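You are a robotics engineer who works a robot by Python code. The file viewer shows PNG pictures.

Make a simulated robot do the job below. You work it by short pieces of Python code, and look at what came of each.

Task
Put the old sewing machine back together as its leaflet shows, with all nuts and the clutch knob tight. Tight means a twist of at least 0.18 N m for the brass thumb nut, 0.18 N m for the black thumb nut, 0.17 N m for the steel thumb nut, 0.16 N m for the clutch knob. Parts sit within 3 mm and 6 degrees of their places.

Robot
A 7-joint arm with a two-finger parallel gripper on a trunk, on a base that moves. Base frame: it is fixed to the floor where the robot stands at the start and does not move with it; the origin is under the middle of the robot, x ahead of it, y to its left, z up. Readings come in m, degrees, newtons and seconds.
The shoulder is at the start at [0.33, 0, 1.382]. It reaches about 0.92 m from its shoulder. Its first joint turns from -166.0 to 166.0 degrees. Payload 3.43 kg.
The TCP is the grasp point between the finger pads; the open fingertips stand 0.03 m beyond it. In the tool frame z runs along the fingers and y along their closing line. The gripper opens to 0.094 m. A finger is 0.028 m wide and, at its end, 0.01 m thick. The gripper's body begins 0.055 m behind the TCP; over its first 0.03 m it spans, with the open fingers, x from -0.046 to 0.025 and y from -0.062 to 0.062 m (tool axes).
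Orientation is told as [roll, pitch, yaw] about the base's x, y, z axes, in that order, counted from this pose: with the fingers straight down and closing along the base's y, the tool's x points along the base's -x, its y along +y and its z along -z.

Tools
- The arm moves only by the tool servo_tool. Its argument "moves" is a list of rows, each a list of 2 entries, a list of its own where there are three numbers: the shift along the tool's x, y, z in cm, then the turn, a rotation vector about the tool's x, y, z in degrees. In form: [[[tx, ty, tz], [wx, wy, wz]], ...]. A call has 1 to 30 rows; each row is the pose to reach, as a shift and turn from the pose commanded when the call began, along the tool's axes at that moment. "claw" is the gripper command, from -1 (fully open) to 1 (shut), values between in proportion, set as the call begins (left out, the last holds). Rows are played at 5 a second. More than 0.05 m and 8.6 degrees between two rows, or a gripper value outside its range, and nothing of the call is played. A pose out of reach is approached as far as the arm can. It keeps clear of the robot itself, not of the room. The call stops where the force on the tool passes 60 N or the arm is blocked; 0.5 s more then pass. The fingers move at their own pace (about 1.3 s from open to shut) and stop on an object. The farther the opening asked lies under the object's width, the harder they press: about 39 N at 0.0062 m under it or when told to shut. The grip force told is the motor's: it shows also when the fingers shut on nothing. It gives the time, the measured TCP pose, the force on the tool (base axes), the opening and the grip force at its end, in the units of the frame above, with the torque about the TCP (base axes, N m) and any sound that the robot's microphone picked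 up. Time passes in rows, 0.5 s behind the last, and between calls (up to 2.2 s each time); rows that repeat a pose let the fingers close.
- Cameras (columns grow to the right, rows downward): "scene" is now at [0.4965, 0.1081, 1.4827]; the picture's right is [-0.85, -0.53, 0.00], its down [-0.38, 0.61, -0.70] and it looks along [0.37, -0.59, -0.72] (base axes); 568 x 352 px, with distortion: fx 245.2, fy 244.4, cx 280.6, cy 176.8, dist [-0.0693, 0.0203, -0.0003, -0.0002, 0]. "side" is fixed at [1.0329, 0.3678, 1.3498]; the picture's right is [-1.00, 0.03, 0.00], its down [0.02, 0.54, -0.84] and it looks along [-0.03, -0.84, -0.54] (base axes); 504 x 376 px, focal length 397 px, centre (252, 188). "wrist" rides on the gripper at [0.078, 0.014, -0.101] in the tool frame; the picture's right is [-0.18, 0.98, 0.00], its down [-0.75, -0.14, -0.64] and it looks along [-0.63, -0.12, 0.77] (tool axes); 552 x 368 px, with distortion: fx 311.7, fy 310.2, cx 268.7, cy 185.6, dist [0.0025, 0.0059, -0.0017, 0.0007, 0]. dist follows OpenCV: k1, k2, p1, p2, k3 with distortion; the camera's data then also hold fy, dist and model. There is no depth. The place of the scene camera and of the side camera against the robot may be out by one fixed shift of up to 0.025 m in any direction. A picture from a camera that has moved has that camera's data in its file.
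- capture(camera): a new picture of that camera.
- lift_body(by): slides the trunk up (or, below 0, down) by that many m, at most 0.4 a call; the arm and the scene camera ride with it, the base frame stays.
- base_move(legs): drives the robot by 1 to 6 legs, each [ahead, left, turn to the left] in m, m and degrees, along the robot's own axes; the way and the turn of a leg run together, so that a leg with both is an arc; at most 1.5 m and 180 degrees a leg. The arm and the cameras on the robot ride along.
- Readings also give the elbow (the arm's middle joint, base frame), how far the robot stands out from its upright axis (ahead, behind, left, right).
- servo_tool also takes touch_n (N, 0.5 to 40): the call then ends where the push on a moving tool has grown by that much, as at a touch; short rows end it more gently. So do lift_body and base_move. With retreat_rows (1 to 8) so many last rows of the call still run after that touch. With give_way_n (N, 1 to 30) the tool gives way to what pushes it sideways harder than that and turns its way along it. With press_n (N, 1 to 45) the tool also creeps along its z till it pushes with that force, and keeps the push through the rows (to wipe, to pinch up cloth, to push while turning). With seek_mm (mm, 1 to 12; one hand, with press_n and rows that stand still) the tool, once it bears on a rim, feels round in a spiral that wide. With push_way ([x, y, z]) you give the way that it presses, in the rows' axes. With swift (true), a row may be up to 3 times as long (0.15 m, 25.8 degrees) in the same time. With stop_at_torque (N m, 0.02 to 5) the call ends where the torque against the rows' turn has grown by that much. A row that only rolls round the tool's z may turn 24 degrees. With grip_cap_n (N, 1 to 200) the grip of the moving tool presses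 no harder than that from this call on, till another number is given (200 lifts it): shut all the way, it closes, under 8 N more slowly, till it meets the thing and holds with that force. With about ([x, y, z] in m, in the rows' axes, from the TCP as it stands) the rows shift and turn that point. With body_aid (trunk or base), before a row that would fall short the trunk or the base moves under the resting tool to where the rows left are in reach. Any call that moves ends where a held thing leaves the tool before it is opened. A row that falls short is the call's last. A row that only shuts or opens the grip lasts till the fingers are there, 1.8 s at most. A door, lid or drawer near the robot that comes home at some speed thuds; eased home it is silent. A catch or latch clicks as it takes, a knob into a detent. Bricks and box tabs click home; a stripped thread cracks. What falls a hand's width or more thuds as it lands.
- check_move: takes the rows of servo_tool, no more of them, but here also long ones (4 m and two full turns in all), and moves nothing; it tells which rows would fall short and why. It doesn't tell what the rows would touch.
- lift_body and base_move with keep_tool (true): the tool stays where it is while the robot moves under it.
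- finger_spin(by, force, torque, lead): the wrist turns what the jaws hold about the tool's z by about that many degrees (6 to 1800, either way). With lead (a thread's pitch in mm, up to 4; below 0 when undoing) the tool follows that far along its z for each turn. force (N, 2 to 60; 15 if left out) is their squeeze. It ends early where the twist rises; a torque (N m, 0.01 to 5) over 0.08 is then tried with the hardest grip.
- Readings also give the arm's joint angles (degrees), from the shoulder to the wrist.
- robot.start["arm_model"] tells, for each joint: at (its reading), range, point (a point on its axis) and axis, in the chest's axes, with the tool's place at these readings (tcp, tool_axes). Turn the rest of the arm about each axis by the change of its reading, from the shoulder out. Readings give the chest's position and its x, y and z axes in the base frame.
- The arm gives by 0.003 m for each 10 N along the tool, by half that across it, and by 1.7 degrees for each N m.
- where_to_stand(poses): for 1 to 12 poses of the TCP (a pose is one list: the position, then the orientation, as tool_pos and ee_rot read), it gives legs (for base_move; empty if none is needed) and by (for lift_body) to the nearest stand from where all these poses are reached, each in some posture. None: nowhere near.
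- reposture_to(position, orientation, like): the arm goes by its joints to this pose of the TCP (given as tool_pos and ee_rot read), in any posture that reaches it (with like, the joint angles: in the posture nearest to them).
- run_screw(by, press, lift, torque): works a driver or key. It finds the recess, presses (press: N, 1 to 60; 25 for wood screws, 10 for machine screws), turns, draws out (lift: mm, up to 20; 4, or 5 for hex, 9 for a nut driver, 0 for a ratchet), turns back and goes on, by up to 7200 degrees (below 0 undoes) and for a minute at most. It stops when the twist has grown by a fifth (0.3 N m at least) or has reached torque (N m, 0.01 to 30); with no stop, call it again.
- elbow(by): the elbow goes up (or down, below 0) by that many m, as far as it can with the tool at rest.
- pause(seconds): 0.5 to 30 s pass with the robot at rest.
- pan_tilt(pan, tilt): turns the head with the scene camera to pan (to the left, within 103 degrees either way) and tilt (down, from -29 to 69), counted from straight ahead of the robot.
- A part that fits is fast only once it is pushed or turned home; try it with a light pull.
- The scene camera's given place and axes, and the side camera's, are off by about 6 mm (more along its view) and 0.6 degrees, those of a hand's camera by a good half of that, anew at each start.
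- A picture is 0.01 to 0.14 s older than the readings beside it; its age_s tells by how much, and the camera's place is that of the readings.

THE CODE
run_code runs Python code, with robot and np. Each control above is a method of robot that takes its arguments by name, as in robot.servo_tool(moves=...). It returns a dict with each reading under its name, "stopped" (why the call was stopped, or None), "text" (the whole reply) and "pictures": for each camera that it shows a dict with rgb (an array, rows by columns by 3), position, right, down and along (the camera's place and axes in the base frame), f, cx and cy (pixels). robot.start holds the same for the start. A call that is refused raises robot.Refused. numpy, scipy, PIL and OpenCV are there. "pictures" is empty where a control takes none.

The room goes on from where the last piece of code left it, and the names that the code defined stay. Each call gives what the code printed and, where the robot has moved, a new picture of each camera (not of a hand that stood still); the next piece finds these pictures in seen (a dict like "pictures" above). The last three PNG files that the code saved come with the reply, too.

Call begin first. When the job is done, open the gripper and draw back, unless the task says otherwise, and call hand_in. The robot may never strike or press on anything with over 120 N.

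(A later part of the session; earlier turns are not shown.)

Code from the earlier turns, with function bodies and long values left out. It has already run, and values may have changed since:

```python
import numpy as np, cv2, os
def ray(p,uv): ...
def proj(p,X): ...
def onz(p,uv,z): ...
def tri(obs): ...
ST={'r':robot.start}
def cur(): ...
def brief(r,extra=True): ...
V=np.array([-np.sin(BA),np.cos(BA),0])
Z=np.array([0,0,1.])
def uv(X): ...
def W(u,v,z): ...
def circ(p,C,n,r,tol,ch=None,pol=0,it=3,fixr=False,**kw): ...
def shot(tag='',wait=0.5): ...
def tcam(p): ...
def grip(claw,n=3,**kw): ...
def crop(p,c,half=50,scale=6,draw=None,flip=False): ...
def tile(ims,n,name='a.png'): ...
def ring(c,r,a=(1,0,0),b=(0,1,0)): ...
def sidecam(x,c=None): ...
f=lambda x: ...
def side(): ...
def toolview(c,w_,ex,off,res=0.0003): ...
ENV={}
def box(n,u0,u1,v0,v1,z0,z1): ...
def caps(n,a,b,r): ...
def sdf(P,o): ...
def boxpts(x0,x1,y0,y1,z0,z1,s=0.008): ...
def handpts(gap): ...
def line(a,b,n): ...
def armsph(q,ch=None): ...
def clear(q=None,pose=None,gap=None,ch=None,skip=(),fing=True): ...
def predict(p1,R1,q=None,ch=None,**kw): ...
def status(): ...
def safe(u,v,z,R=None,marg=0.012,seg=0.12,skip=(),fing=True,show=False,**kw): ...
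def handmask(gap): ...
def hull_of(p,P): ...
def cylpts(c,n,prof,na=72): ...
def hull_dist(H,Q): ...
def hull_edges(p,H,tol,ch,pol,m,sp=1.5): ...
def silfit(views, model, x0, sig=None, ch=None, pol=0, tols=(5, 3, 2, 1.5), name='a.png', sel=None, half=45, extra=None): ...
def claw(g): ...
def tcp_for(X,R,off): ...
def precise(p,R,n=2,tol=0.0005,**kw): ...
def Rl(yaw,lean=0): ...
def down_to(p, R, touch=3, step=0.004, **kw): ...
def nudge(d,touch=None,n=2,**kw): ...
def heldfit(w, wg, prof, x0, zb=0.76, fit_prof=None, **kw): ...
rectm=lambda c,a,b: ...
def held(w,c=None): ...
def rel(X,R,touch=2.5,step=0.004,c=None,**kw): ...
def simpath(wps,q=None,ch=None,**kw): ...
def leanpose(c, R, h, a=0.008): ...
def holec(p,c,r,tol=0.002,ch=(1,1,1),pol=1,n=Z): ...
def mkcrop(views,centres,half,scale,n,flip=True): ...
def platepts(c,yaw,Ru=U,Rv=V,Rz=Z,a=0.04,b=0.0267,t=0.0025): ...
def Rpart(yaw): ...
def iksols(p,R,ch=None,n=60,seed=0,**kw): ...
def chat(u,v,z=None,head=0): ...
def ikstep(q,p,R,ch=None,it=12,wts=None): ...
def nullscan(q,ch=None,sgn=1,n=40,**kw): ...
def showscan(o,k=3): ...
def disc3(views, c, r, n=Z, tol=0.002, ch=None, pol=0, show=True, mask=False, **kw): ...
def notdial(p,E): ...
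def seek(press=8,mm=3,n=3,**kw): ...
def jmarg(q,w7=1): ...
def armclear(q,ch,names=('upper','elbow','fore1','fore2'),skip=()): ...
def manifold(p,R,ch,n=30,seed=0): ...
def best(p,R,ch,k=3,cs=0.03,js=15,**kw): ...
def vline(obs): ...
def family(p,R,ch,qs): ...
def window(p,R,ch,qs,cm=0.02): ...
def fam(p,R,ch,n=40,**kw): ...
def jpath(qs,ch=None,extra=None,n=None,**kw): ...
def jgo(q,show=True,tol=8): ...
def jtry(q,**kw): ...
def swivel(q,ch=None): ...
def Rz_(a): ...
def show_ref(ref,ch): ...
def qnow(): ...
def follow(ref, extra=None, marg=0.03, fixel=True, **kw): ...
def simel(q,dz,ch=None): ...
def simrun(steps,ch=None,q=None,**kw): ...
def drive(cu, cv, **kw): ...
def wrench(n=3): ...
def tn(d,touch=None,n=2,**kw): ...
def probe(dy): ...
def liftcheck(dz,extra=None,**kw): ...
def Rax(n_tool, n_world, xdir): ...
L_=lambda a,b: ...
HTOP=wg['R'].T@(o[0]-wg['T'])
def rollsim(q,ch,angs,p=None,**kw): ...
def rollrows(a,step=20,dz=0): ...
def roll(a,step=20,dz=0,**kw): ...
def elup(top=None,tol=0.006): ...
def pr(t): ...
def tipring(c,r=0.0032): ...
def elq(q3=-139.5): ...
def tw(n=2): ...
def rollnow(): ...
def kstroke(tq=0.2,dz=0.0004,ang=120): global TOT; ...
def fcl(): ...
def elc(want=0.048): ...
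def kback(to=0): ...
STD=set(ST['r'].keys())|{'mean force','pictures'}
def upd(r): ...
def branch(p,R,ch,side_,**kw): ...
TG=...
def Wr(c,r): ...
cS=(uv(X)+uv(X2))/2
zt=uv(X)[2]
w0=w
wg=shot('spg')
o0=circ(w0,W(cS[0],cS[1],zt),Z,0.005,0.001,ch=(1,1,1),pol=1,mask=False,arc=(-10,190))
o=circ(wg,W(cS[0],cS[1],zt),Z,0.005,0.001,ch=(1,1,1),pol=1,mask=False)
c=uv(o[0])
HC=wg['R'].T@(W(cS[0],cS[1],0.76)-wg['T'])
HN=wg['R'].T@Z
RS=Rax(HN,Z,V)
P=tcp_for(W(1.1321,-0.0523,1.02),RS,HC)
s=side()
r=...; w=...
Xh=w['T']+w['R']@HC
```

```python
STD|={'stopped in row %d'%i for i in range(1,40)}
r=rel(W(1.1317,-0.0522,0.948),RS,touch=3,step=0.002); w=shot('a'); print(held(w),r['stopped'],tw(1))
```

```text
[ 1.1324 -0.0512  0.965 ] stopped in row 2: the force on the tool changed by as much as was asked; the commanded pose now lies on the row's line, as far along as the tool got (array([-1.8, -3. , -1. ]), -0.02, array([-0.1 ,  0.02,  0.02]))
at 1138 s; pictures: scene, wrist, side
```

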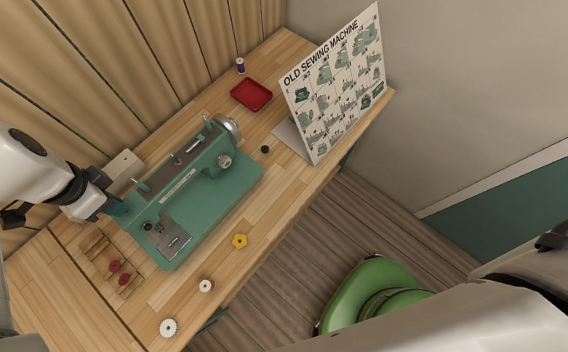

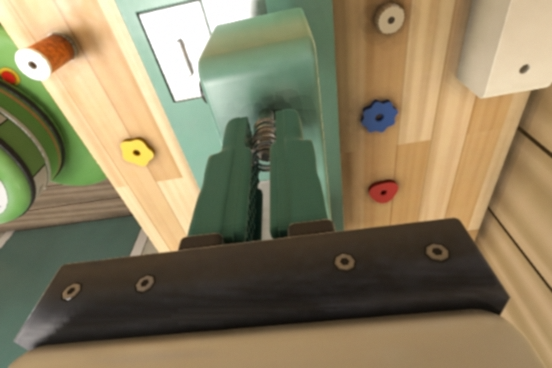

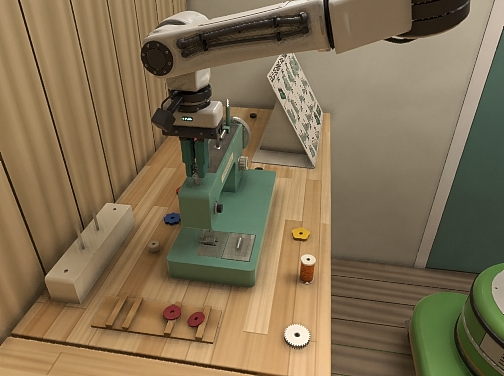

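```python
def ease(n=2,lim=1.2,k=0.00016):
    for i in range(n):
        F=tw(1)[0]
        if np.hypot(F[0],F[1])<lim: break
        nudge((F[0]*k,F[1]*k,0))
    return F
print(ease()); print(tw(1))
r=nudge((0,0,-0.017),touch=5,n=10); w=shot('a'); print(held(w),r['stopped'],tw(1))
```

```text
[-1.7 -3.1 -0.4]
(array([-0.5, -1.1, -0.7]), -0.0, array([0.02, 0.03, 0.  ]))
[ 1.1328 -0.0524  0.9493] None (array([-0.8, -0.7,  3.6]), -0.03, array([0.04, 0.01, 0.03]))
at 1144 s; pictures: scene, wrist, side
```

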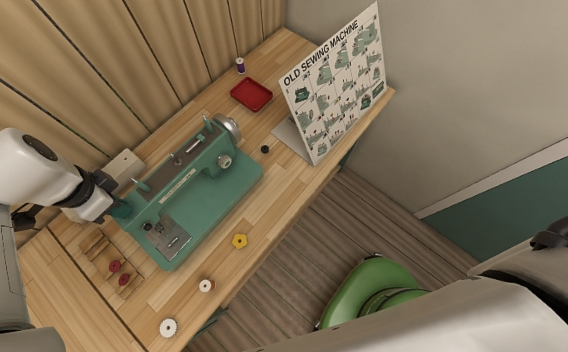

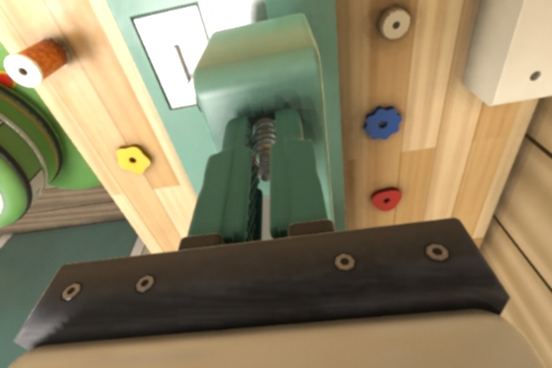

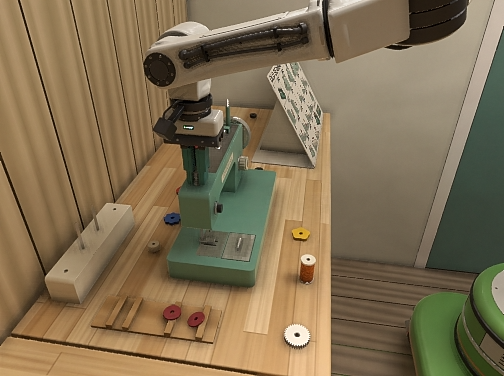

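```python
grip(claw(0.035),n=4,grip_cap_n=200); nudge((0,0,0.045),n=4); w=shot('a')
safe(1.1325,-0.052,1.10,skip=('postS',)); status()
s=side()
tile([crop(w,proj(w,W(1.1321,-0.0523,0.968)),45,7),crop(s,proj(s,W(1.1321,-0.0523,0.968)),21,15)],2)
TG['postC']=(1.1325,-0.208,1.0,0)
for st in [(0.72,-0.3,1.4),(0.78,-0.3,1.4),(0.78,-0.24,1.4),(0.85,-0.3,1.4)]:
    for n_ in ('steel','gear','red','yellow','blue','postS','postC'):
        u_,v_,z_,y_=TG[n_]; print(st,n_,branch(W(u_,v_,z_),Rl(0,0),chat(*st),'L'))
```

```text
uv [ 1.1323 -0.0547  1.0973] rot [  0.1  -0.8 -90.1] q [-68.3, 81.3, 93.9, 75.5, -83.2, -83.9, 82.1] elb [0.8107 0.0199 1.3397] gap 0.0346 F [-0.4, -0.2, -0.5] clr [(0.0699, 'fing', 'postL'), (0.14, 'body', 'postL'), (0.1768, 'neck', 'postL')]
(0.72, -0.3, 1.4) steel None
(0.72, -0.3, 1.4) gear ((0.1937, 'fore2', 'shirt'), 48, array([-110.,   47.,   98.,   64.,  -52.,  -67.,   35.]), array([ 0.6631, -0.0335,  1.1455]))
(0.72, -0.3, 1.4) red ((0.0568, 'fore2', 'postC'), 12, array([ -22.,   66.,  135.,   37., -112.,  -44.,  -16.]), array([ 1.0336, -0.2046,  1.2228]))
(0.72, -0.3, 1.4) yellow ((0.1455, 'fore2', 'arm'), 20, array([-122.,   40.,  127.,  102.,  -32.,  -77.,   -5.]), array([ 0.6272, -0.0965,  1.1017]))
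(0.72, -0.3, 1.4) blue ((0.0198, 'fore2', 'postL'), 11, array([ -34.,   66.,  136.,   36., -115.,  -44.,   -2.]), array([ 1.0054, -0.1385,  1.223 ]))
(0.72, -0.3, 1.4) postS ((0.1859, 'fore2', 'postS'), 41, array([-78.,  77., 106.,  86., -77., -74., -12.]), array([0.8321, 0.0424, 1.3038]))
(0.72, -0.3, 1.4) postC ((0.1482, 'fore2', 'postL'), 38, array([-66.,  75., 106.,  99., -72., -77., -38.]), array([0.8985, 0.0088, 1.2915]))
(0.78, -0.3, 1.4) steel ((0.0412, 'fore2', 'arm'), 26, array([-53.,  62., 121.,  41., -93., -49.,   6.]), array([ 0.9965, -0.0638,  1.2096]))
(0.78, -0.3, 1.4) gear ((0.1954, 'fore2', 'shirt'), 42, array([-120.,   50.,  105.,   69.,  -54.,  -66.,   37.]), array([ 0.6726, -0.0418,  1.1534]))
(0.78, -0.3, 1.4) red ((0.0648, 'fore2', 'postC'), 26, array([-35.,  63., 121.,  56., -80., -50., -33.]), array([ 1.0606, -0.1427,  1.2119]))
(0.78, -0.3, 1.4) yellow ((0.1447, 'fore2', 'arm'), 11, array([-131.,   46.,  136.,  107.,  -32.,  -73.,   -6.]), array([ 0.6366, -0.0935,  1.1246]))
(0.78, -0.3, 1.4) blue ((0.0419, 'fore2', 'postL'), 10, array([ -43.,   70.,  137.,   55., -100.,  -40.,  -16.]), array([ 1.0444, -0.088 ,  1.2449]))
(0.78, -0.3, 1.4) postS ((0.1862, 'fore2', 'postS'), 38, array([-86.,  78., 109.,  97., -75., -73., -15.]), array([0.8392, 0.057 , 1.3099]))
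(0.78, -0.3, 1.4) postC ((0.1491, 'fore2', 'postL'), 37, array([-73.,  75., 110., 110., -69., -77., -43.]), array([0.9193, 0.0289, 1.293 ]))
(0.78, -0.24, 1.4) steel ((0.0536, 'fore2', 'arm'), 20, array([-49.,  65., 127.,  49., -93., -46.,  -7.]), array([ 1.0149, -0.011 ,  1.2231]))
(0.78, -0.24, 1.4) gear ((0.1907, 'fore2', 'shirt'), 36, array([-127.,   48.,  111.,   81.,  -48.,  -69.,   29.]), array([ 0.6475, -0.0069,  1.1408]))
(0.78, -0.24, 1.4) red ((0.0641, 'fore1', 'postL'), 28, array([-28.,  62., 119.,  55., -79., -51., -39.]), array([ 1.0763, -0.1207,  1.2082]))
(0.78, -0.24, 1.4) yellow None
(0.78, -0.24, 1.4) blue ((0.0547, 'fore2', 'postL'), 10, array([-37.,  70., 137.,  58., -96., -40., -27.]), array([ 1.0646, -0.0549,  1.2463]))
(0.78, -0.24, 1.4) postS ((0.1858, 'fore2', 'postS'), 37, array([-82.,  77., 110., 104., -72., -74., -26.]), array([0.8636, 0.1108, 1.3053]))
(0.78, -0.24, 1.4) postC ((0.1506, 'fore2', 'postL'), 35, array([-65.,  74., 110., 112., -67., -79., -52.]), array([0.9614, 0.064 , 1.2831]))
(0.85, -0.3, 1.4) steel ((0.0544, 'fore2', 'arm'), 14, array([-62.,  68., 133.,  60., -90., -43.,  -6.]), array([ 1.0302, -0.0161,  1.239 ]))
(0.85, -0.3, 1.4) gear ((0.1984, 'fore2', 'shirt'), 34, array([-130.,   54.,  112.,   73.,  -57.,  -62.,   41.]), array([ 0.6913, -0.0543,  1.1687]))
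(0.85, -0.3, 1.4) red ((0.0601, 'fore1', 'postL'), 24, array([-45.,  62., 123.,  73., -67., -53., -45.]), array([ 1.0962, -0.0991,  1.2053]))
(0.85, -0.3, 1.4) yellow None
(0.85, -0.3, 1.4) blue ((0.0618, 'fore2', 'postL'), 8, array([-51.,  71., 139.,  71., -84., -39., -31.]), array([ 1.0835, -0.048 ,  1.2556]))
(0.85, -0.3, 1.4) postS ((0.1833, 'fore2', 'postS'), 34, array([-100.,   72.,  107.,  108.,  -67.,  -81.,  -13.]), array([0.8257, 0.0498, 1.2731]))
(0.85, -0.3, 1.4) postC ((0.1503, 'fore2', 'postL'), 25, array([-80.,  76., 116., 122., -64., -77., -48.]), array([0.9421, 0.0464, 1.2971]))
at 1148 s; pictures: scene, wrist, side, a.png
```

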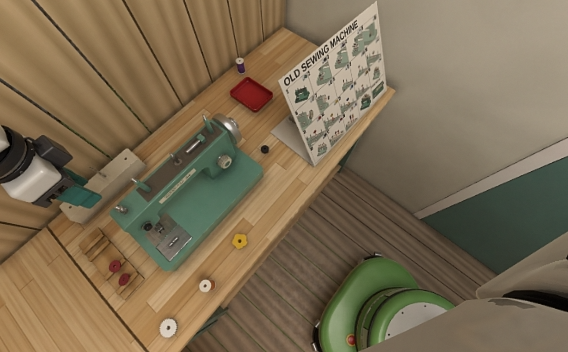

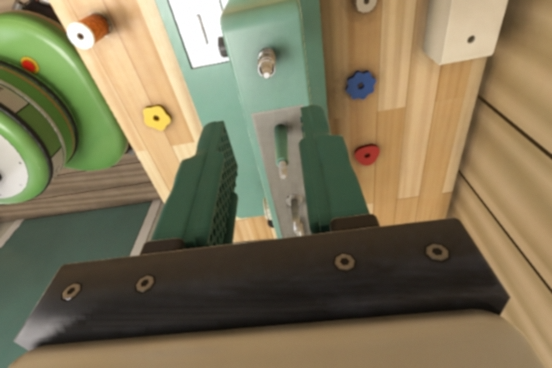

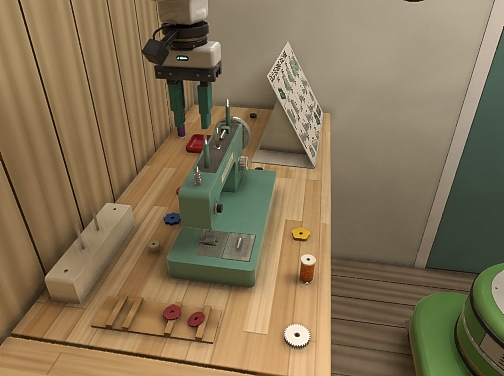

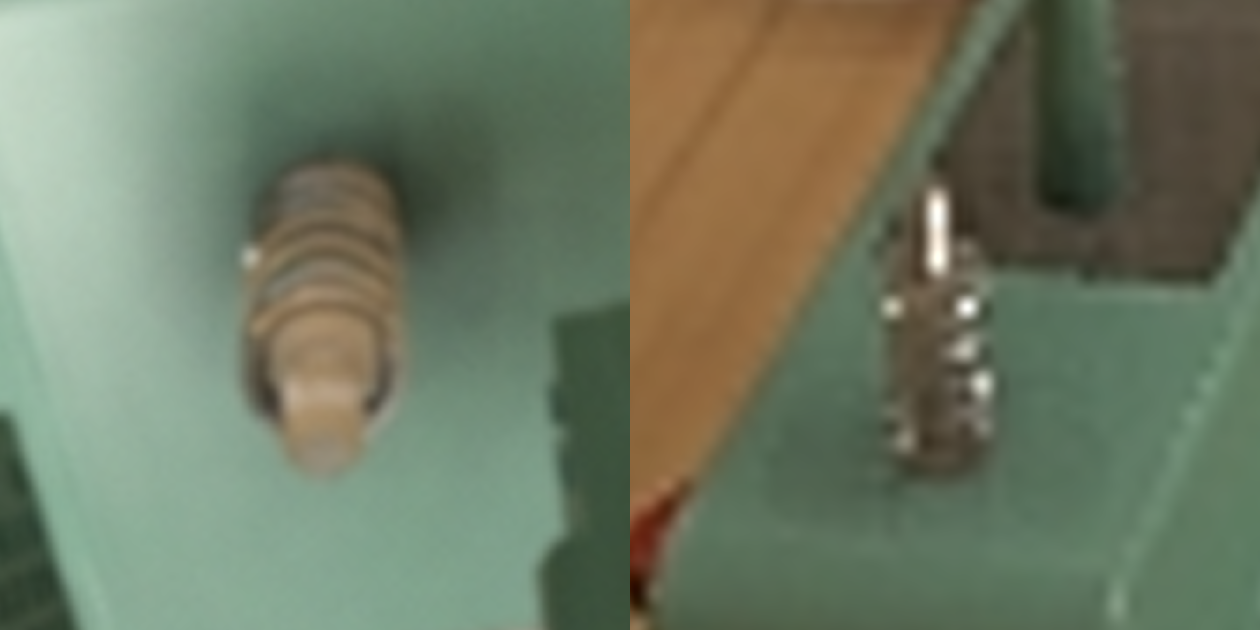

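```python
safe(1.05,-0.10,1.11,Rl(-90,0))
drive(0.82,-0.26); status()
simrun([(1.249,-0.066,1.10,Rl(-90,0)),(1.249,-0.066,0.92,Rl(-90,0)),(1.249,-0.066,0.92,Rl(-170,0)),(1.249,-0.066,0.84,Rl(-130,0)),(1.249,-0.066,0.84,Rl(-75,0)),(1.249,-0.066,0.792,Rl(-90,0))],gap=0.045,skip=('bench',))
```

```text
drive None [0.4299, -0.3474, -11.2] [ 0.8207 -0.2624  1.4005] (0.065, 'fing', 'postL')
uv [ 1.2306 -0.0575  1.1107] rot [ -0.1   0.4 -90. ] q [-78.0, 80.1, 93.8, 98.5, -79.2, -88.0, 68.7] elb [0.9319 0.087  1.3338] gap 0.0346 F [-0.3, 0.3, 0.7] clr [(0.1034, 'fing', 'postL'), (0.1195, 'fore2', 'wall'), (0.1195, 'wrist', 'wall')]
   (1.249, -0.066, 1.1) [-75.  79.  94.  95. -79. -87.  69.] 0.0 (0.1007, 'fore2', 'wall') [0.953  0.0786 1.3282] (0.1238, 'fore2', 'wall')
   (1.249, -0.066, 0.92) [-72.  65. 104.  80. -67. -73.  75.] 0.0 (0.0422, 'body', 'arm') [0.9569 0.0428 1.2353] (0.1304, 'fore2', 'wall')
   (1.249, -0.066, 0.92) [-70.  71. 112.  80. -74. -66. 153.] 0.0001 (0.0375, 'body', 'arm') [0.9743 0.05   1.2673] (0.1265, 'fore2', 'wall')
   (1.249, -0.066, 0.84) [-68.  61. 110.  68. -68. -63. 119.] 0.0 (0.0281, 'fing', 'bed') [0.9748 0.0181 1.2094] (0.0792, 'fore2', 'postS')
   (1.249, -0.066, 0.84) [-70.  57. 104.  68. -62. -67.  66.] 0.0001 (0.0266, 'fing', 'bed') [0.9617 0.011  1.1901] (0.0721, 'fore2', 'postS')
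   (1.249, -0.066, 0.792) [-66.  54. 105.  58. -63. -61.  85.] 0.0 (0.0238, 'fing', 'bed') [ 0.9746 -0.0102  1.1733] (0.0405, 'fore2', 'arm')
at 1151 s; pictures: scene, wrist, side
```

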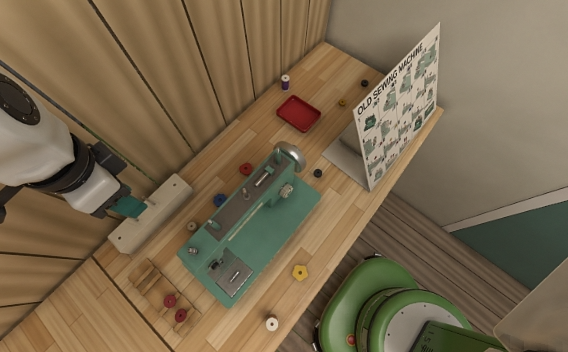

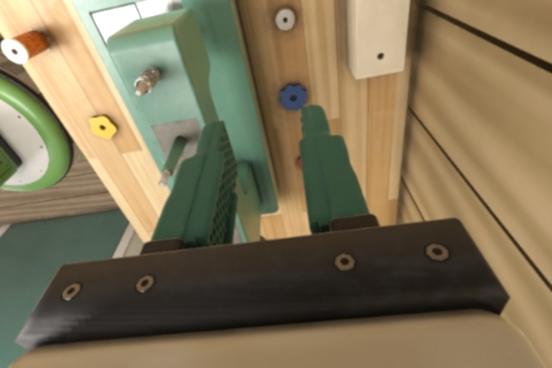

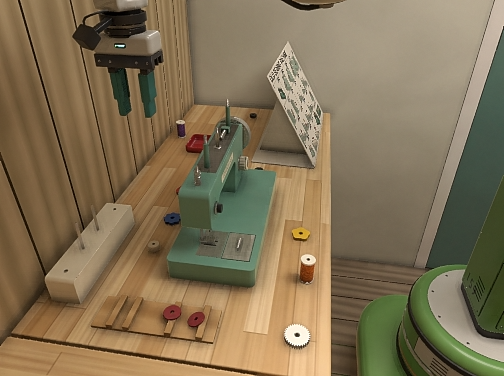

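```python
NV=[]
safe(1.249,-0.066,1.10,Rl(-90,0),claw=claw(0.045)); safe(1.249,-0.066,0.86,Rl(-90,0))
for yaw,z in [(-165,0.85),(-120,0.83),(-70,0.83)]:
    safe(1.249,-0.066,z,Rl(yaw,0)); NV.append(shot('sn')); print(qnow(),clear(qnow())[0])
c0=(1.249,-0.066,0.773)
tile([crop(p,proj(p,W(*c0)),45,6,[(W(*c0),(255,0,0))]) for p in NV],3)
```

```text
[-66.8  64.  112.9  68.9 -71.  -61.3 152.3] (0.0408, 'body', 'arm')
[-67.7  59.1 108.9  66.5 -66.  -62.6 110.3] (0.026, 'fing', 'bed')
[-69.4  55.5 103.6  66.5 -61.2 -66.2  62.3] (0.0249, 'fing', 'bed')
at 1163 s; pictures: scene, wrist, side, a.png
```

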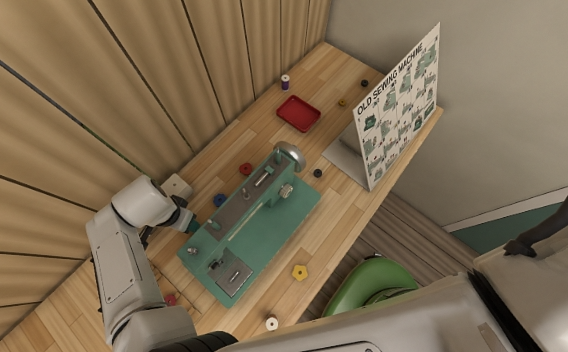

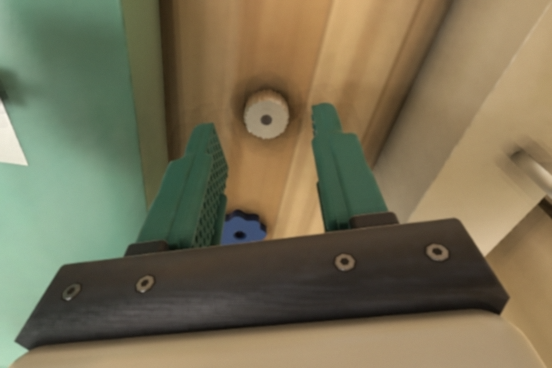

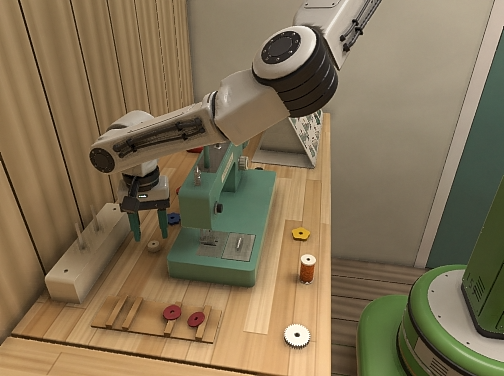

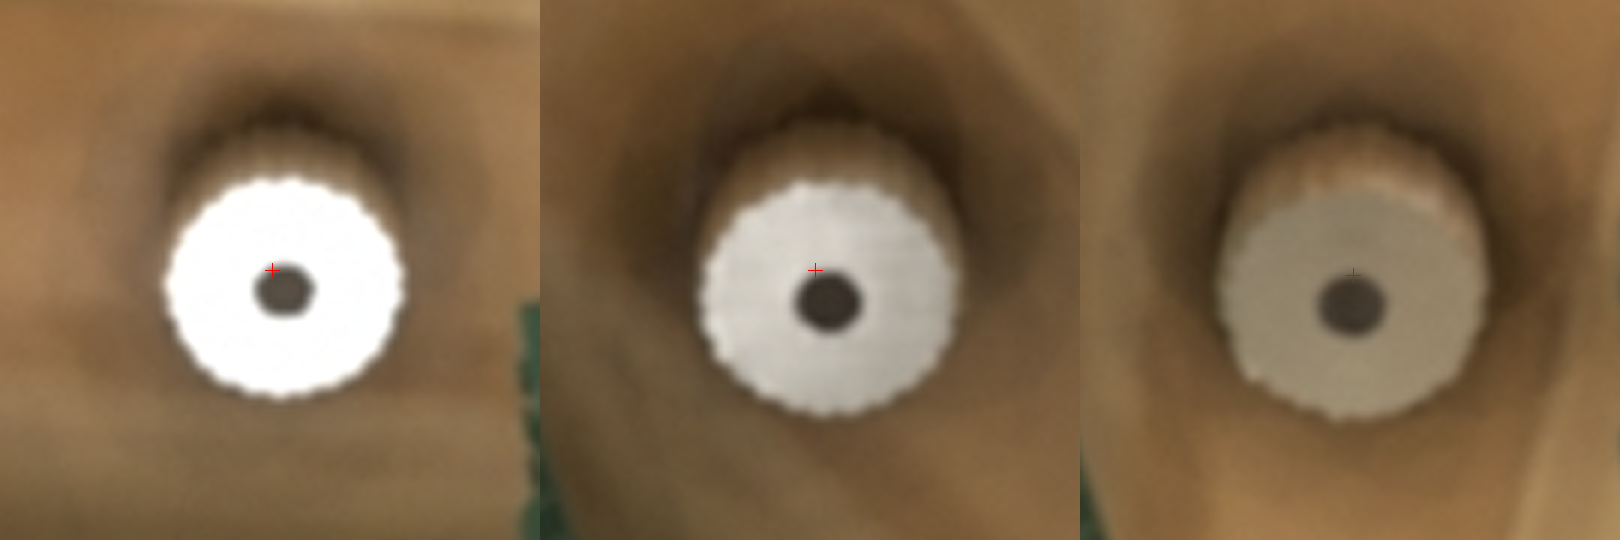

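```python
def darkc(p,c,half=14,thr=0.5,ch=(1,1,1)):
    # centroid of the dark blob nearest to the projected point
    q=proj(p,W(*c)); x0,y0=int(round(q[0]))-half,int(round(q[1]))-half
    im=cv2.resize((p['rgb'][y0:y0+2*half+1,x0:x0+2*half+1].astype(float)@np.array(ch,float)),None,fx=6,fy=6,interpolation=cv2.INTER_CUBIC)
    n=im.shape[0]; yy,xx=np.mgrid[:n,:n]; rr=np.hypot(xx-n/2,yy-n/2)
    lo=np.percentile(im[rr<n*0.35],3); hi=np.percentile(im[rr<n*0.5],70); m=(im<lo+(hi-lo)*thr).astype(np.uint8)
    k,lab,st,ce=cv2.connectedComponentsWithStats(m); j=1+np.argmin([np.hypot(*(c_-n/2))+(1e3 if st[i+1,4]<200 else 0) for i,c_ in enumerate(ce[1:])])
    return np.array([x0,y0])+(ce[j]+0.5)/6-0.5, np.sqrt(st[j,4]/np.pi)/6
obs=[(p,darkc(p,(1.2485,-0.068,0.774))[0]) for p in NV]; X,e=tri(obs); cN=uv(X); print(cN,e)
cN2,rN=disc3(NV,cN,0.012,tol=0.0015,ch=(0,0,1),pol=-1)
tile([crop(p,proj(p,W(*c0)),45,6,[(Wr(cN,rN),(255,0,0)),(Wr(cN,0.003),(255,0,0)),(Wr((cN[0],cN[1],0.76),rN),(0,0,255))]) for p in NV],3)
```

```text
[ 1.2491 -0.0673  0.7772] [0.384  0.7504 0.6457]
disc [ 1.249  -0.0673  0.7774] 0.0116 med 0.18
at 1163 s; pictures: a.png
```

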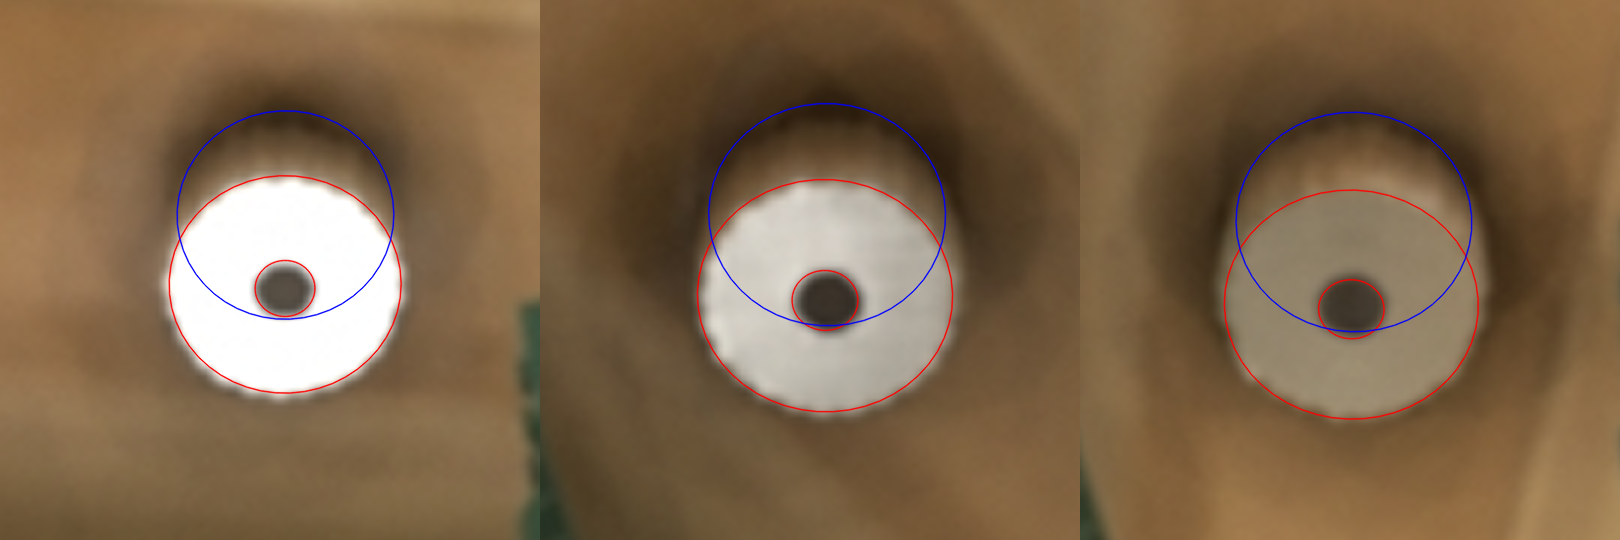

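```python
def touchtop(c,R,ztop,gap_after):
    grip(claw(0.006),n=5)
    safe(c[0],c[1],ztop+0.037,R,skip=('bench',),marg=0.008); w=shot('t')
    r=down_to(W(c[0],c[1],ztop+0.024),R,touch=2,step=0.001); w=shot('t'); F=ST['r']['mean force'][2]
    h=uv(w['T'])[2]-0.030; print('touch',bool(r['stopped']),'top',round(h,4),'F',F)
    nudge((0,0,0.012),n=3); grip(claw(gap_after),n=5)
    return h
R1=Rl(-90,0)
hN=touchtop(cN,R1,0.777,0.04)
for p,q in obs: print(uv(onz(p,q,hN)))
```

```text
touch True top 0.7761 F 1.29
[ 1.2483 -0.0673  0.7761]
[ 1.2489 -0.0681  0.7761]
[ 1.2492 -0.0675  0.7761]
at 1172 s; pictures: scene, wrist, side
```

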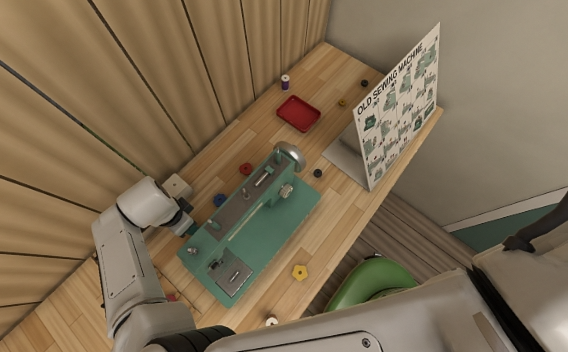

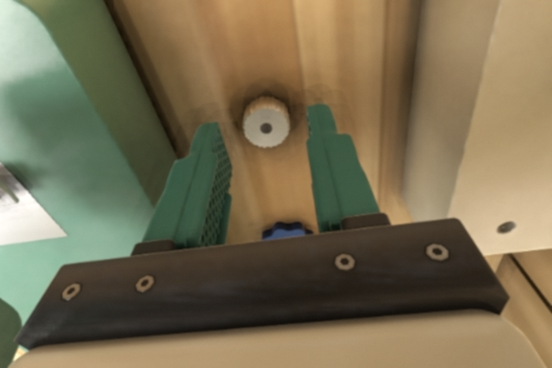

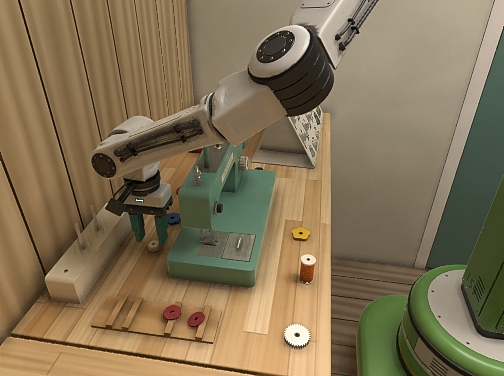

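```python
def holepos(w,c,**kw): return uv(onz(w,darkc(w,c,**kw)[0],c[2]))
def pick(c,R,zt,cap_=30,tol=0.0006,zb=0.76,tries=3,**kw):
    global HC,HN,HTOP
    w=shot('pk'); c=holepos(w,c,**kw); print('centre',c)
    r=down_to(W(c[0],c[1],zt),R,touch=3)
    if r['stopped']: brief(r); raise RuntimeError('touch on the way down')
    for i in range(tries+1):
        w=shot('pk'); c=holepos(w,c,**kw); t=w['R'].T@(W(*c)-w['T']); dz=zt-uv(w['T'])[2]; print('  tool',np.round(t,4),'dz',round(dz,4))
        if (abs(t[0])<tol and abs(t[1])<0.0015 and abs(dz)<0.0013) or i==tries: break
        tn((t[0]*0.7,t[1]*0.7,-dz*0.7),touch=3)
    r=grip(1,n=6,grip_cap_n=cap_); wg=shot('pkg'); c=holepos(wg,c,**kw)
    HC=wg['R'].T@(W(c[0],c[1],zb)-wg['T']); HN=wg['R'].T@Z; HTOP=wg['R'].T@(W(*c)-wg['T'])
    print('gap',r['finger_gap'],'grip',r['grip_force'],'HC',HC,'HN',HN,'F',ST['r']['mean force'])
    return wg,c
def inhand(w,**kw):
    p=tcam(w); q=darkc(p,uv(HTOP),**kw)[0]; o,d=ray(p,q); return o+d*((HTOP-o)@HN)/(d@HN)
wg,c=pick((1.2488,-0.0676,0.7761),R1,0.7935)
tile([crop(wg,proj(wg,W(*c)),45,7,[(Wr(c,0.003),(255,0,0)),(Wr(c,0.012),(255,0,0))])],1)
```

```text
centre [ 1.2488 -0.0663  0.7761]
  tool [-0.0001 -0.0002  0.0183] dz -0.0009
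gap 0.0235 grip 26.5 HC [-0.0004  0.0004  0.0347] HN [ 0.0019  0.0019 -1.    ] F [-0.39, -0.42, 1.21]
at 1178 s; pictures: scene, wrist, side, a.png
```

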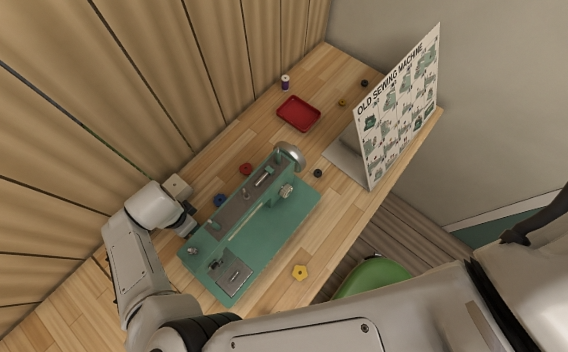

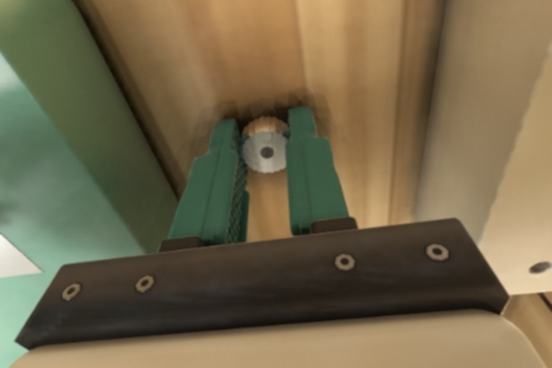

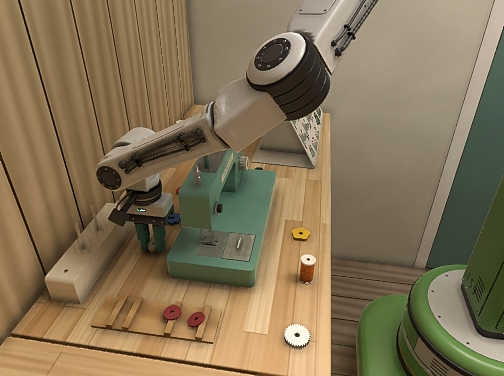

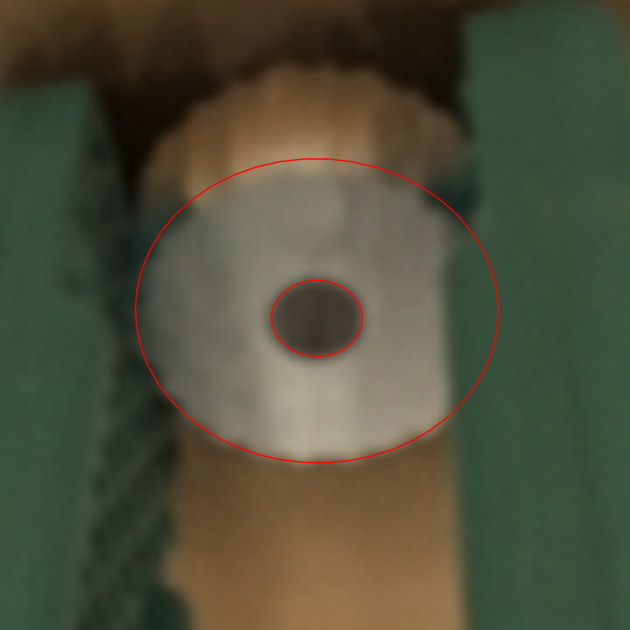

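```python
safe(1.249,-0.066,0.87,skip=('bench',)); safe(1.245,-0.06,1.09); 
PS=[]
for yaw in (-90,0,90):
    safe(1.1321,-0.0523,1.085,Rl(yaw,0)); PS.append(shot('ps')); print(qnow(),clear(qnow())[0],inhand(PS[-1]))
c0=W(1.1321,-0.0523,0.988); cs=[proj(p,c0) for p in PS]
tile([crop(p,c,30,9,[(Wr((1.1321,-0.0523,0.988),0.003),(255,0,0)),(Wr((1.1321,-0.0523,0.951),0.0065),(0,0,255))]) for p,c in zip(PS,cs)],3)
```

```text
[-93.2  77.3  98.6 113.8 -75.  -87.3  67.6] (0.0635, 'fing', 'postL') [-0.0004  0.0004  0.0186]
[-93.9  67.5  91.2 113.9 -69.  -98.4 -18.8] (0.0566, 'fing', 'postL') [-0.0004  0.0004  0.0186]
[ -94.8   66.2   90.6  114.5  -68.   -99.1 -108.2] (0.0625, 'fing', 'postL') [-0.0004  0.0004  0.0186]
at 1190 s; pictures: scene, wrist, side, a.png
```

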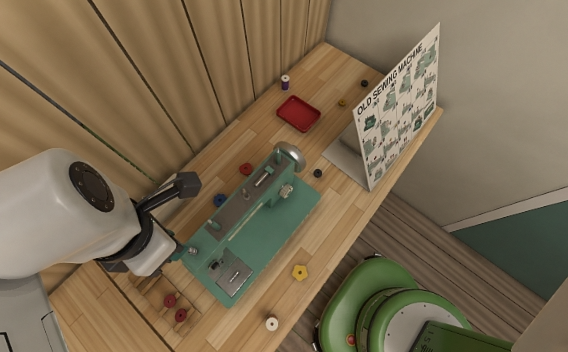

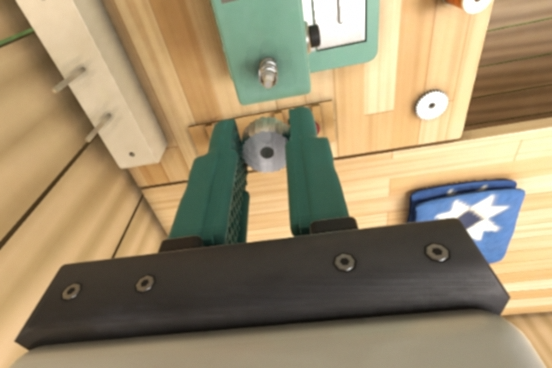

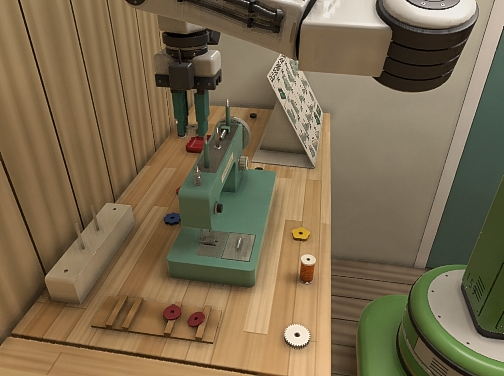

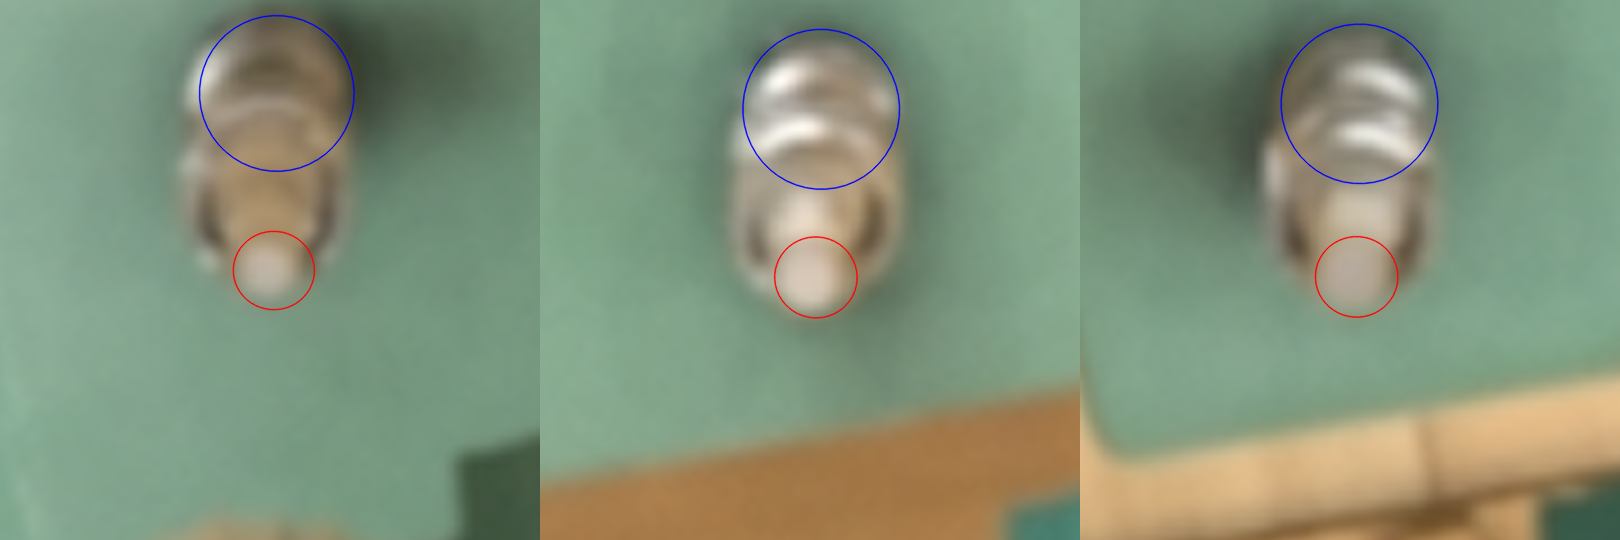

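```python
def lower(c,R,zs,touch=3,step=0.002):
    for z in zs:
        r=rel(W(c[0],c[1],z),R,touch=touch,step=step); w=shot('a'); print('  ',held(w),bool(r['stopped']),tw(1))
        if r['stopped']: break
    return r,w
def hover(c,R,z,tol=0.0007,n=4):
    # held point to (c, z) in free air, repeated till it lands close
    for i in range(n):
        r=rel(W(c[0],c[1],z),R,touch=4,step=0.006); w=shot('a'); h=held(w); print('  hover',h,bool(r['stopped']))
        if r['stopped'] or np.hypot(h[0]-c[0],h[1]-c[1])<tol: break
        z-=0.0003
    return w
cP=(1.1321,-0.0522); RS=Rax(HN,Z,-V)
P=tcp_for(W(*cP,1.005),RS,HC); safe(*uv(P),RS,fing=False,show=True); w=shot('a'); print(held(w)); F0,M0=wrench(2)
w=hover(cP,RS,0.992)
r=tn((0,0,0.016),touch=3,n=12); w=shot('a'); print(held(w),bool(r['stopped']),tw(2))
```

```text
uv [ 1.1292 -0.0535  1.0395] rot [-0.1  0.1 90. ] q [-96.0, 63.7, 95.5, 112.4, -63.7, -95.1, -106.6] elb [0.8258 0.0702 1.2323] gap 0.0235 F [-0.1, 0.1, -0.4] clr [(0.0221, 'fing', 'postS'), (0.0856, 'body', 'postL'), (0.1136, 'cam', 'postL')]
[ 1.1293 -0.0528  1.0057]
  hover [ 1.1332 -0.0512  0.9923] False
  hover [ 1.1326 -0.0539  0.9899] False
  hover [ 1.1329 -0.0508  0.9927] False
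  hover [ 1.1306 -0.0519  0.9913] False
[ 1.1313 -0.0519  0.9877] True (array([-0.3, -0.6, -0.2]), 0.005, array([-0.02, -0.01, -0.01]))
at 1200 s; pictures: scene, wrist, side
```

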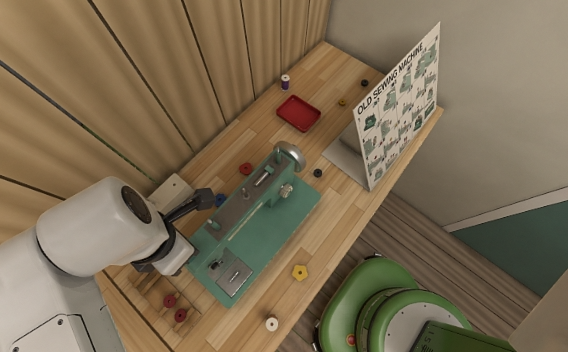

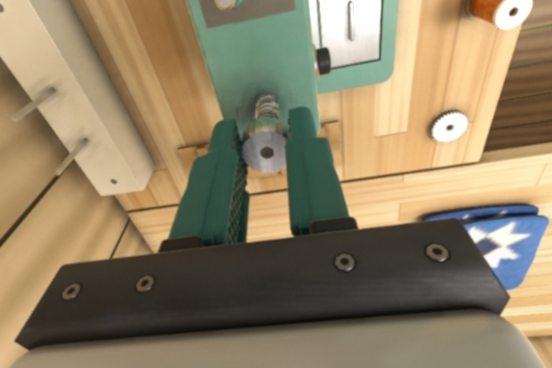

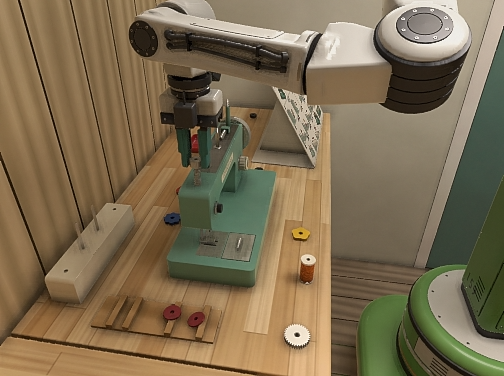

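```python
nudge((0.0007,-0.0002,0.0005))
r=seek(8,3); print(r['text'][-600:]); w=shot('a'); print(held(w),tw(2))
```

```text
>> {'the tool went since the first touch': [0.0001, 0.0022, -0.0006]}
t 1206.6 pos [1.1009, -0.2672, 1.0164] rot [-0.3, -0.3, 79.0] F [-0.1, -1.1, -2.1] M [-0.02, -0.05, -0.02] gap 0.0224 grip 30.7 stop stopped in row 3: it sank and bears again, or is held from two sides; the commanded pose is now the measured one
   q [-96.9, 61.3, 97.2, 110.8, -60.3, -93.5, -105.0] elbow [0.8145, -0.094, 1.2182]
   | mean force: [-1.55, -0.27, 6.22]
   | joints allow a turn about the tool's z of: [180.0, -80.0]
   | the tool went since the first touch: [0.0001, 0.0022, -0.0006]
   | stopped in row 3: it sank and bears again, or is held from two sides; the commanded pose is now the measured one
61.3, 97.2, 110.8, -60.3, -93.5, -105.0]
elbow: [0.8145, -0.094, 1.2182]
joints allow a turn about the tool's z of: [180.0, -80.0]
the tool went since the first touch: [0.0001, 0.0022, -0.0006]
trunk travel left (down, up): [-0.595, 0.015]
robot x, y, heading: [0.4294, -0.3474, -11.2]
stands out: [0.694, 0.45, 0.403, 0.323]
chest position: [0.755, -0.4144, 1.3998]
chest axes: [[0.9808, -0.1949, -0.0002], [0.1949, 0.9808, -0.0001], [0.0003, 0.0001, 1.0]]
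head pan, tilt: [-49.9, 67.9]
stopped in row 3: it sank and bears again, or is held from two sides; the commanded pose is now the measured one
[ 1.132  -0.0505  0.9821] (array([ 0.3, -1.1, -2.3]), 0.025, array([ 0.05, -0.03, -0.02]))
at 1208 s; pictures: scene, wrist, side
```

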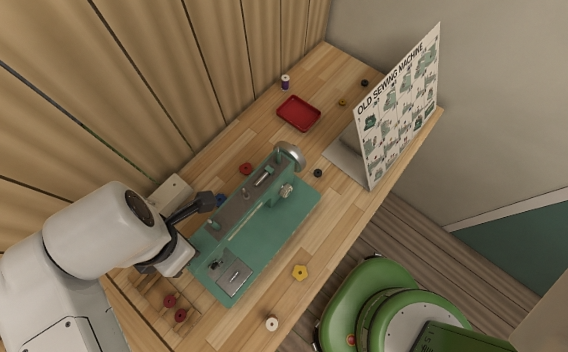

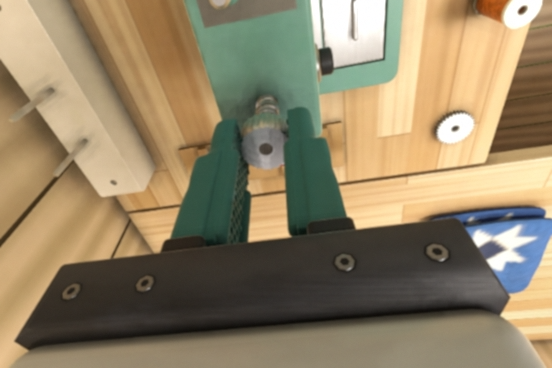

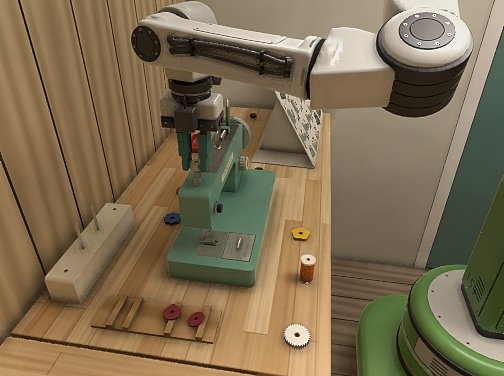

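```python
print(inhand(w), uv(w['T']+w['R']@inhand(w)))
off=inhand(w); off[2]=0.03
rows=[[[0,0,0],[0,0,8*i]] for i in range(1,16)]
r=upd(robot.servo_tool(moves=rows,about=[float(off[0]),float(off[1]),0.0],press_n=3,stop_at_torque=0.15)); brief(r); w=shot('a'); print(held(w),tw(2),inhand(w))
z0=uv(cur()[0])[2]; r=tn((0,0,-0.003),n=4); print(tw(1),uv(cur()[0])[2]-z0); r=tn((0,0,0.002),n=3); print(tw(1))
```

```text
[0.0016 0.0002 0.0186] [ 1.1321 -0.0526  0.9982]
t 1211.5 pos [1.1002, -0.27, 1.0158] rot [0.2, -0.2, -41.3] F [3.6, 1.2, 1.6] M [0.03, 0.03, 0.05] gap 0.0223 grip 30.0 stop None
   q [-91.4, 76.4, 108.3, 109.8, -70.3, -77.8, 7.4] elbow [0.8492, -0.0697, 1.2992]
   | joints allow a turn about the tool's z of: [70.0, -200.0]
[ 1.1335 -0.0537  0.9812] (array([3. , 1.7, 1.5]), -0.0, array([-0.02, -0.01,  0.  ])) [0.0016 0.0002 0.0186]
(array([ 3.9,  2. , -3.5]), -0.005, array([ 0.  , -0.05,  0.  ])) 0.0
(array([5.3, 0.5, 1.7]), 0.035, array([ 0.01, -0.  , -0.04]))
at 1216 s; pictures: scene, wrist, side
```

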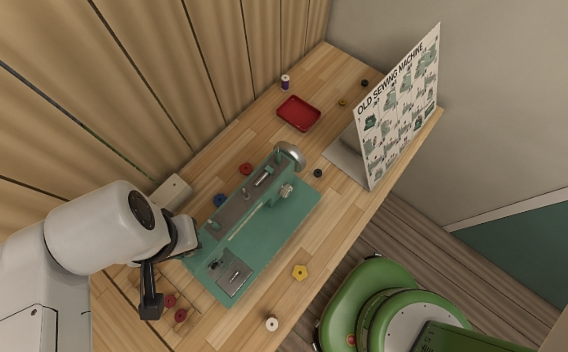

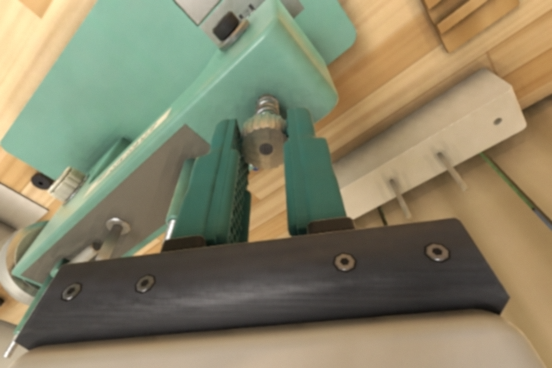

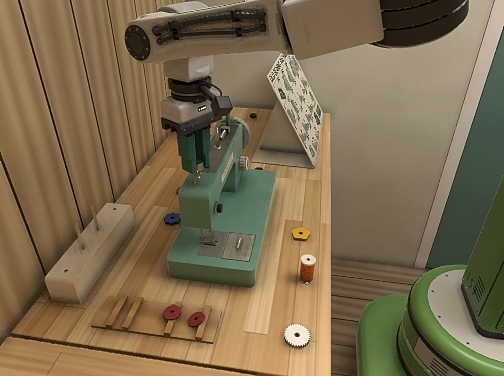

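```python
def centre_on(c,R,zt,gap):
    grip(claw(gap),n=3); w=shot('c'); h=holepos(w,c); print('  nut at',h,'tcp',uv(w['T']))
    down_to(W(c[0],c[1],zt),R,touch=3); w=shot('c'); print('  tcp',uv(w['T']), 'tool',w['R'].T@(W(*holepos(w,c))-w['T']))
    return w
grip(claw(0.036),n=3); safe(1.1321,-0.0524,1.014,Rl(-20,0),fing=False)
w=centre_on((1.1321,-0.0524,0.9973),Rl(-20,0),1.0135,0.036)
grip(claw(0.036),n=1,grip_cap_n=200)
r=upd(robot.finger_spin(by=1080,force=15,torque=0.28,lead=1.0)); print(r['text']); status()
```

```text
nut at [ 1.1319 -0.0526  0.9973] tcp [ 1.1332 -0.0524  1.014 ]
  tcp [ 1.1327 -0.0525  1.0134] tool [0.0011 0.     0.0161]
   >> {'fingers rolled': 1080.0, 'strokes': 7}
time_s: 1288.9
tool_pos: [1.1015, -0.2708, 1.0108]
ee_rot: [0.3, 0.3, -31.7]
contact_force: [0.0, -0.1, -0.7]
mean force: [-0.28, 0.65, 0.37]
moment: [-0.02, -0.03, 0.0]
finger_gap: 0.0374
grip_force: 0.1
joint angles: [-98.0, 53.7, 92.3, 110.8, -54.5, -100.6, 10.3]
elbow: [0.809, -0.1205, 1.1783]
trunk travel left (down, up): [-0.595, 0.015]
robot x, y, heading: [0.4296, -0.3474, -11.2]
stands out: [0.693, 0.45, 0.376, 0.323]
chest position: [0.755, -0.4144, 1.3997]
chest axes: [[0.9808, -0.195, -0.0001], [0.195, 0.9808, -0.0001], [0.0002, 0.0001, 1.0]]
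head pan, tilt: [-49.9, 67.9]
fingers rolled: 1080.0
strokes: 7
uv [ 1.133  -0.0545  1.0108] rot [  0.3   0.3 -20.6] q [-98.0, 53.7, 92.3, 110.8, -54.5, -100.6, 10.3] elb [0.8171 0.0369 1.1783] gap 0.0374 F [0.0, -0.1, -0.7] clr [(0.0132, 'fing', 'postS'), (0.0481, 'body', 'postL'), (0.0963, 'neck', 'postL')]
at 1289 s; pictures: scene, wrist, side
```

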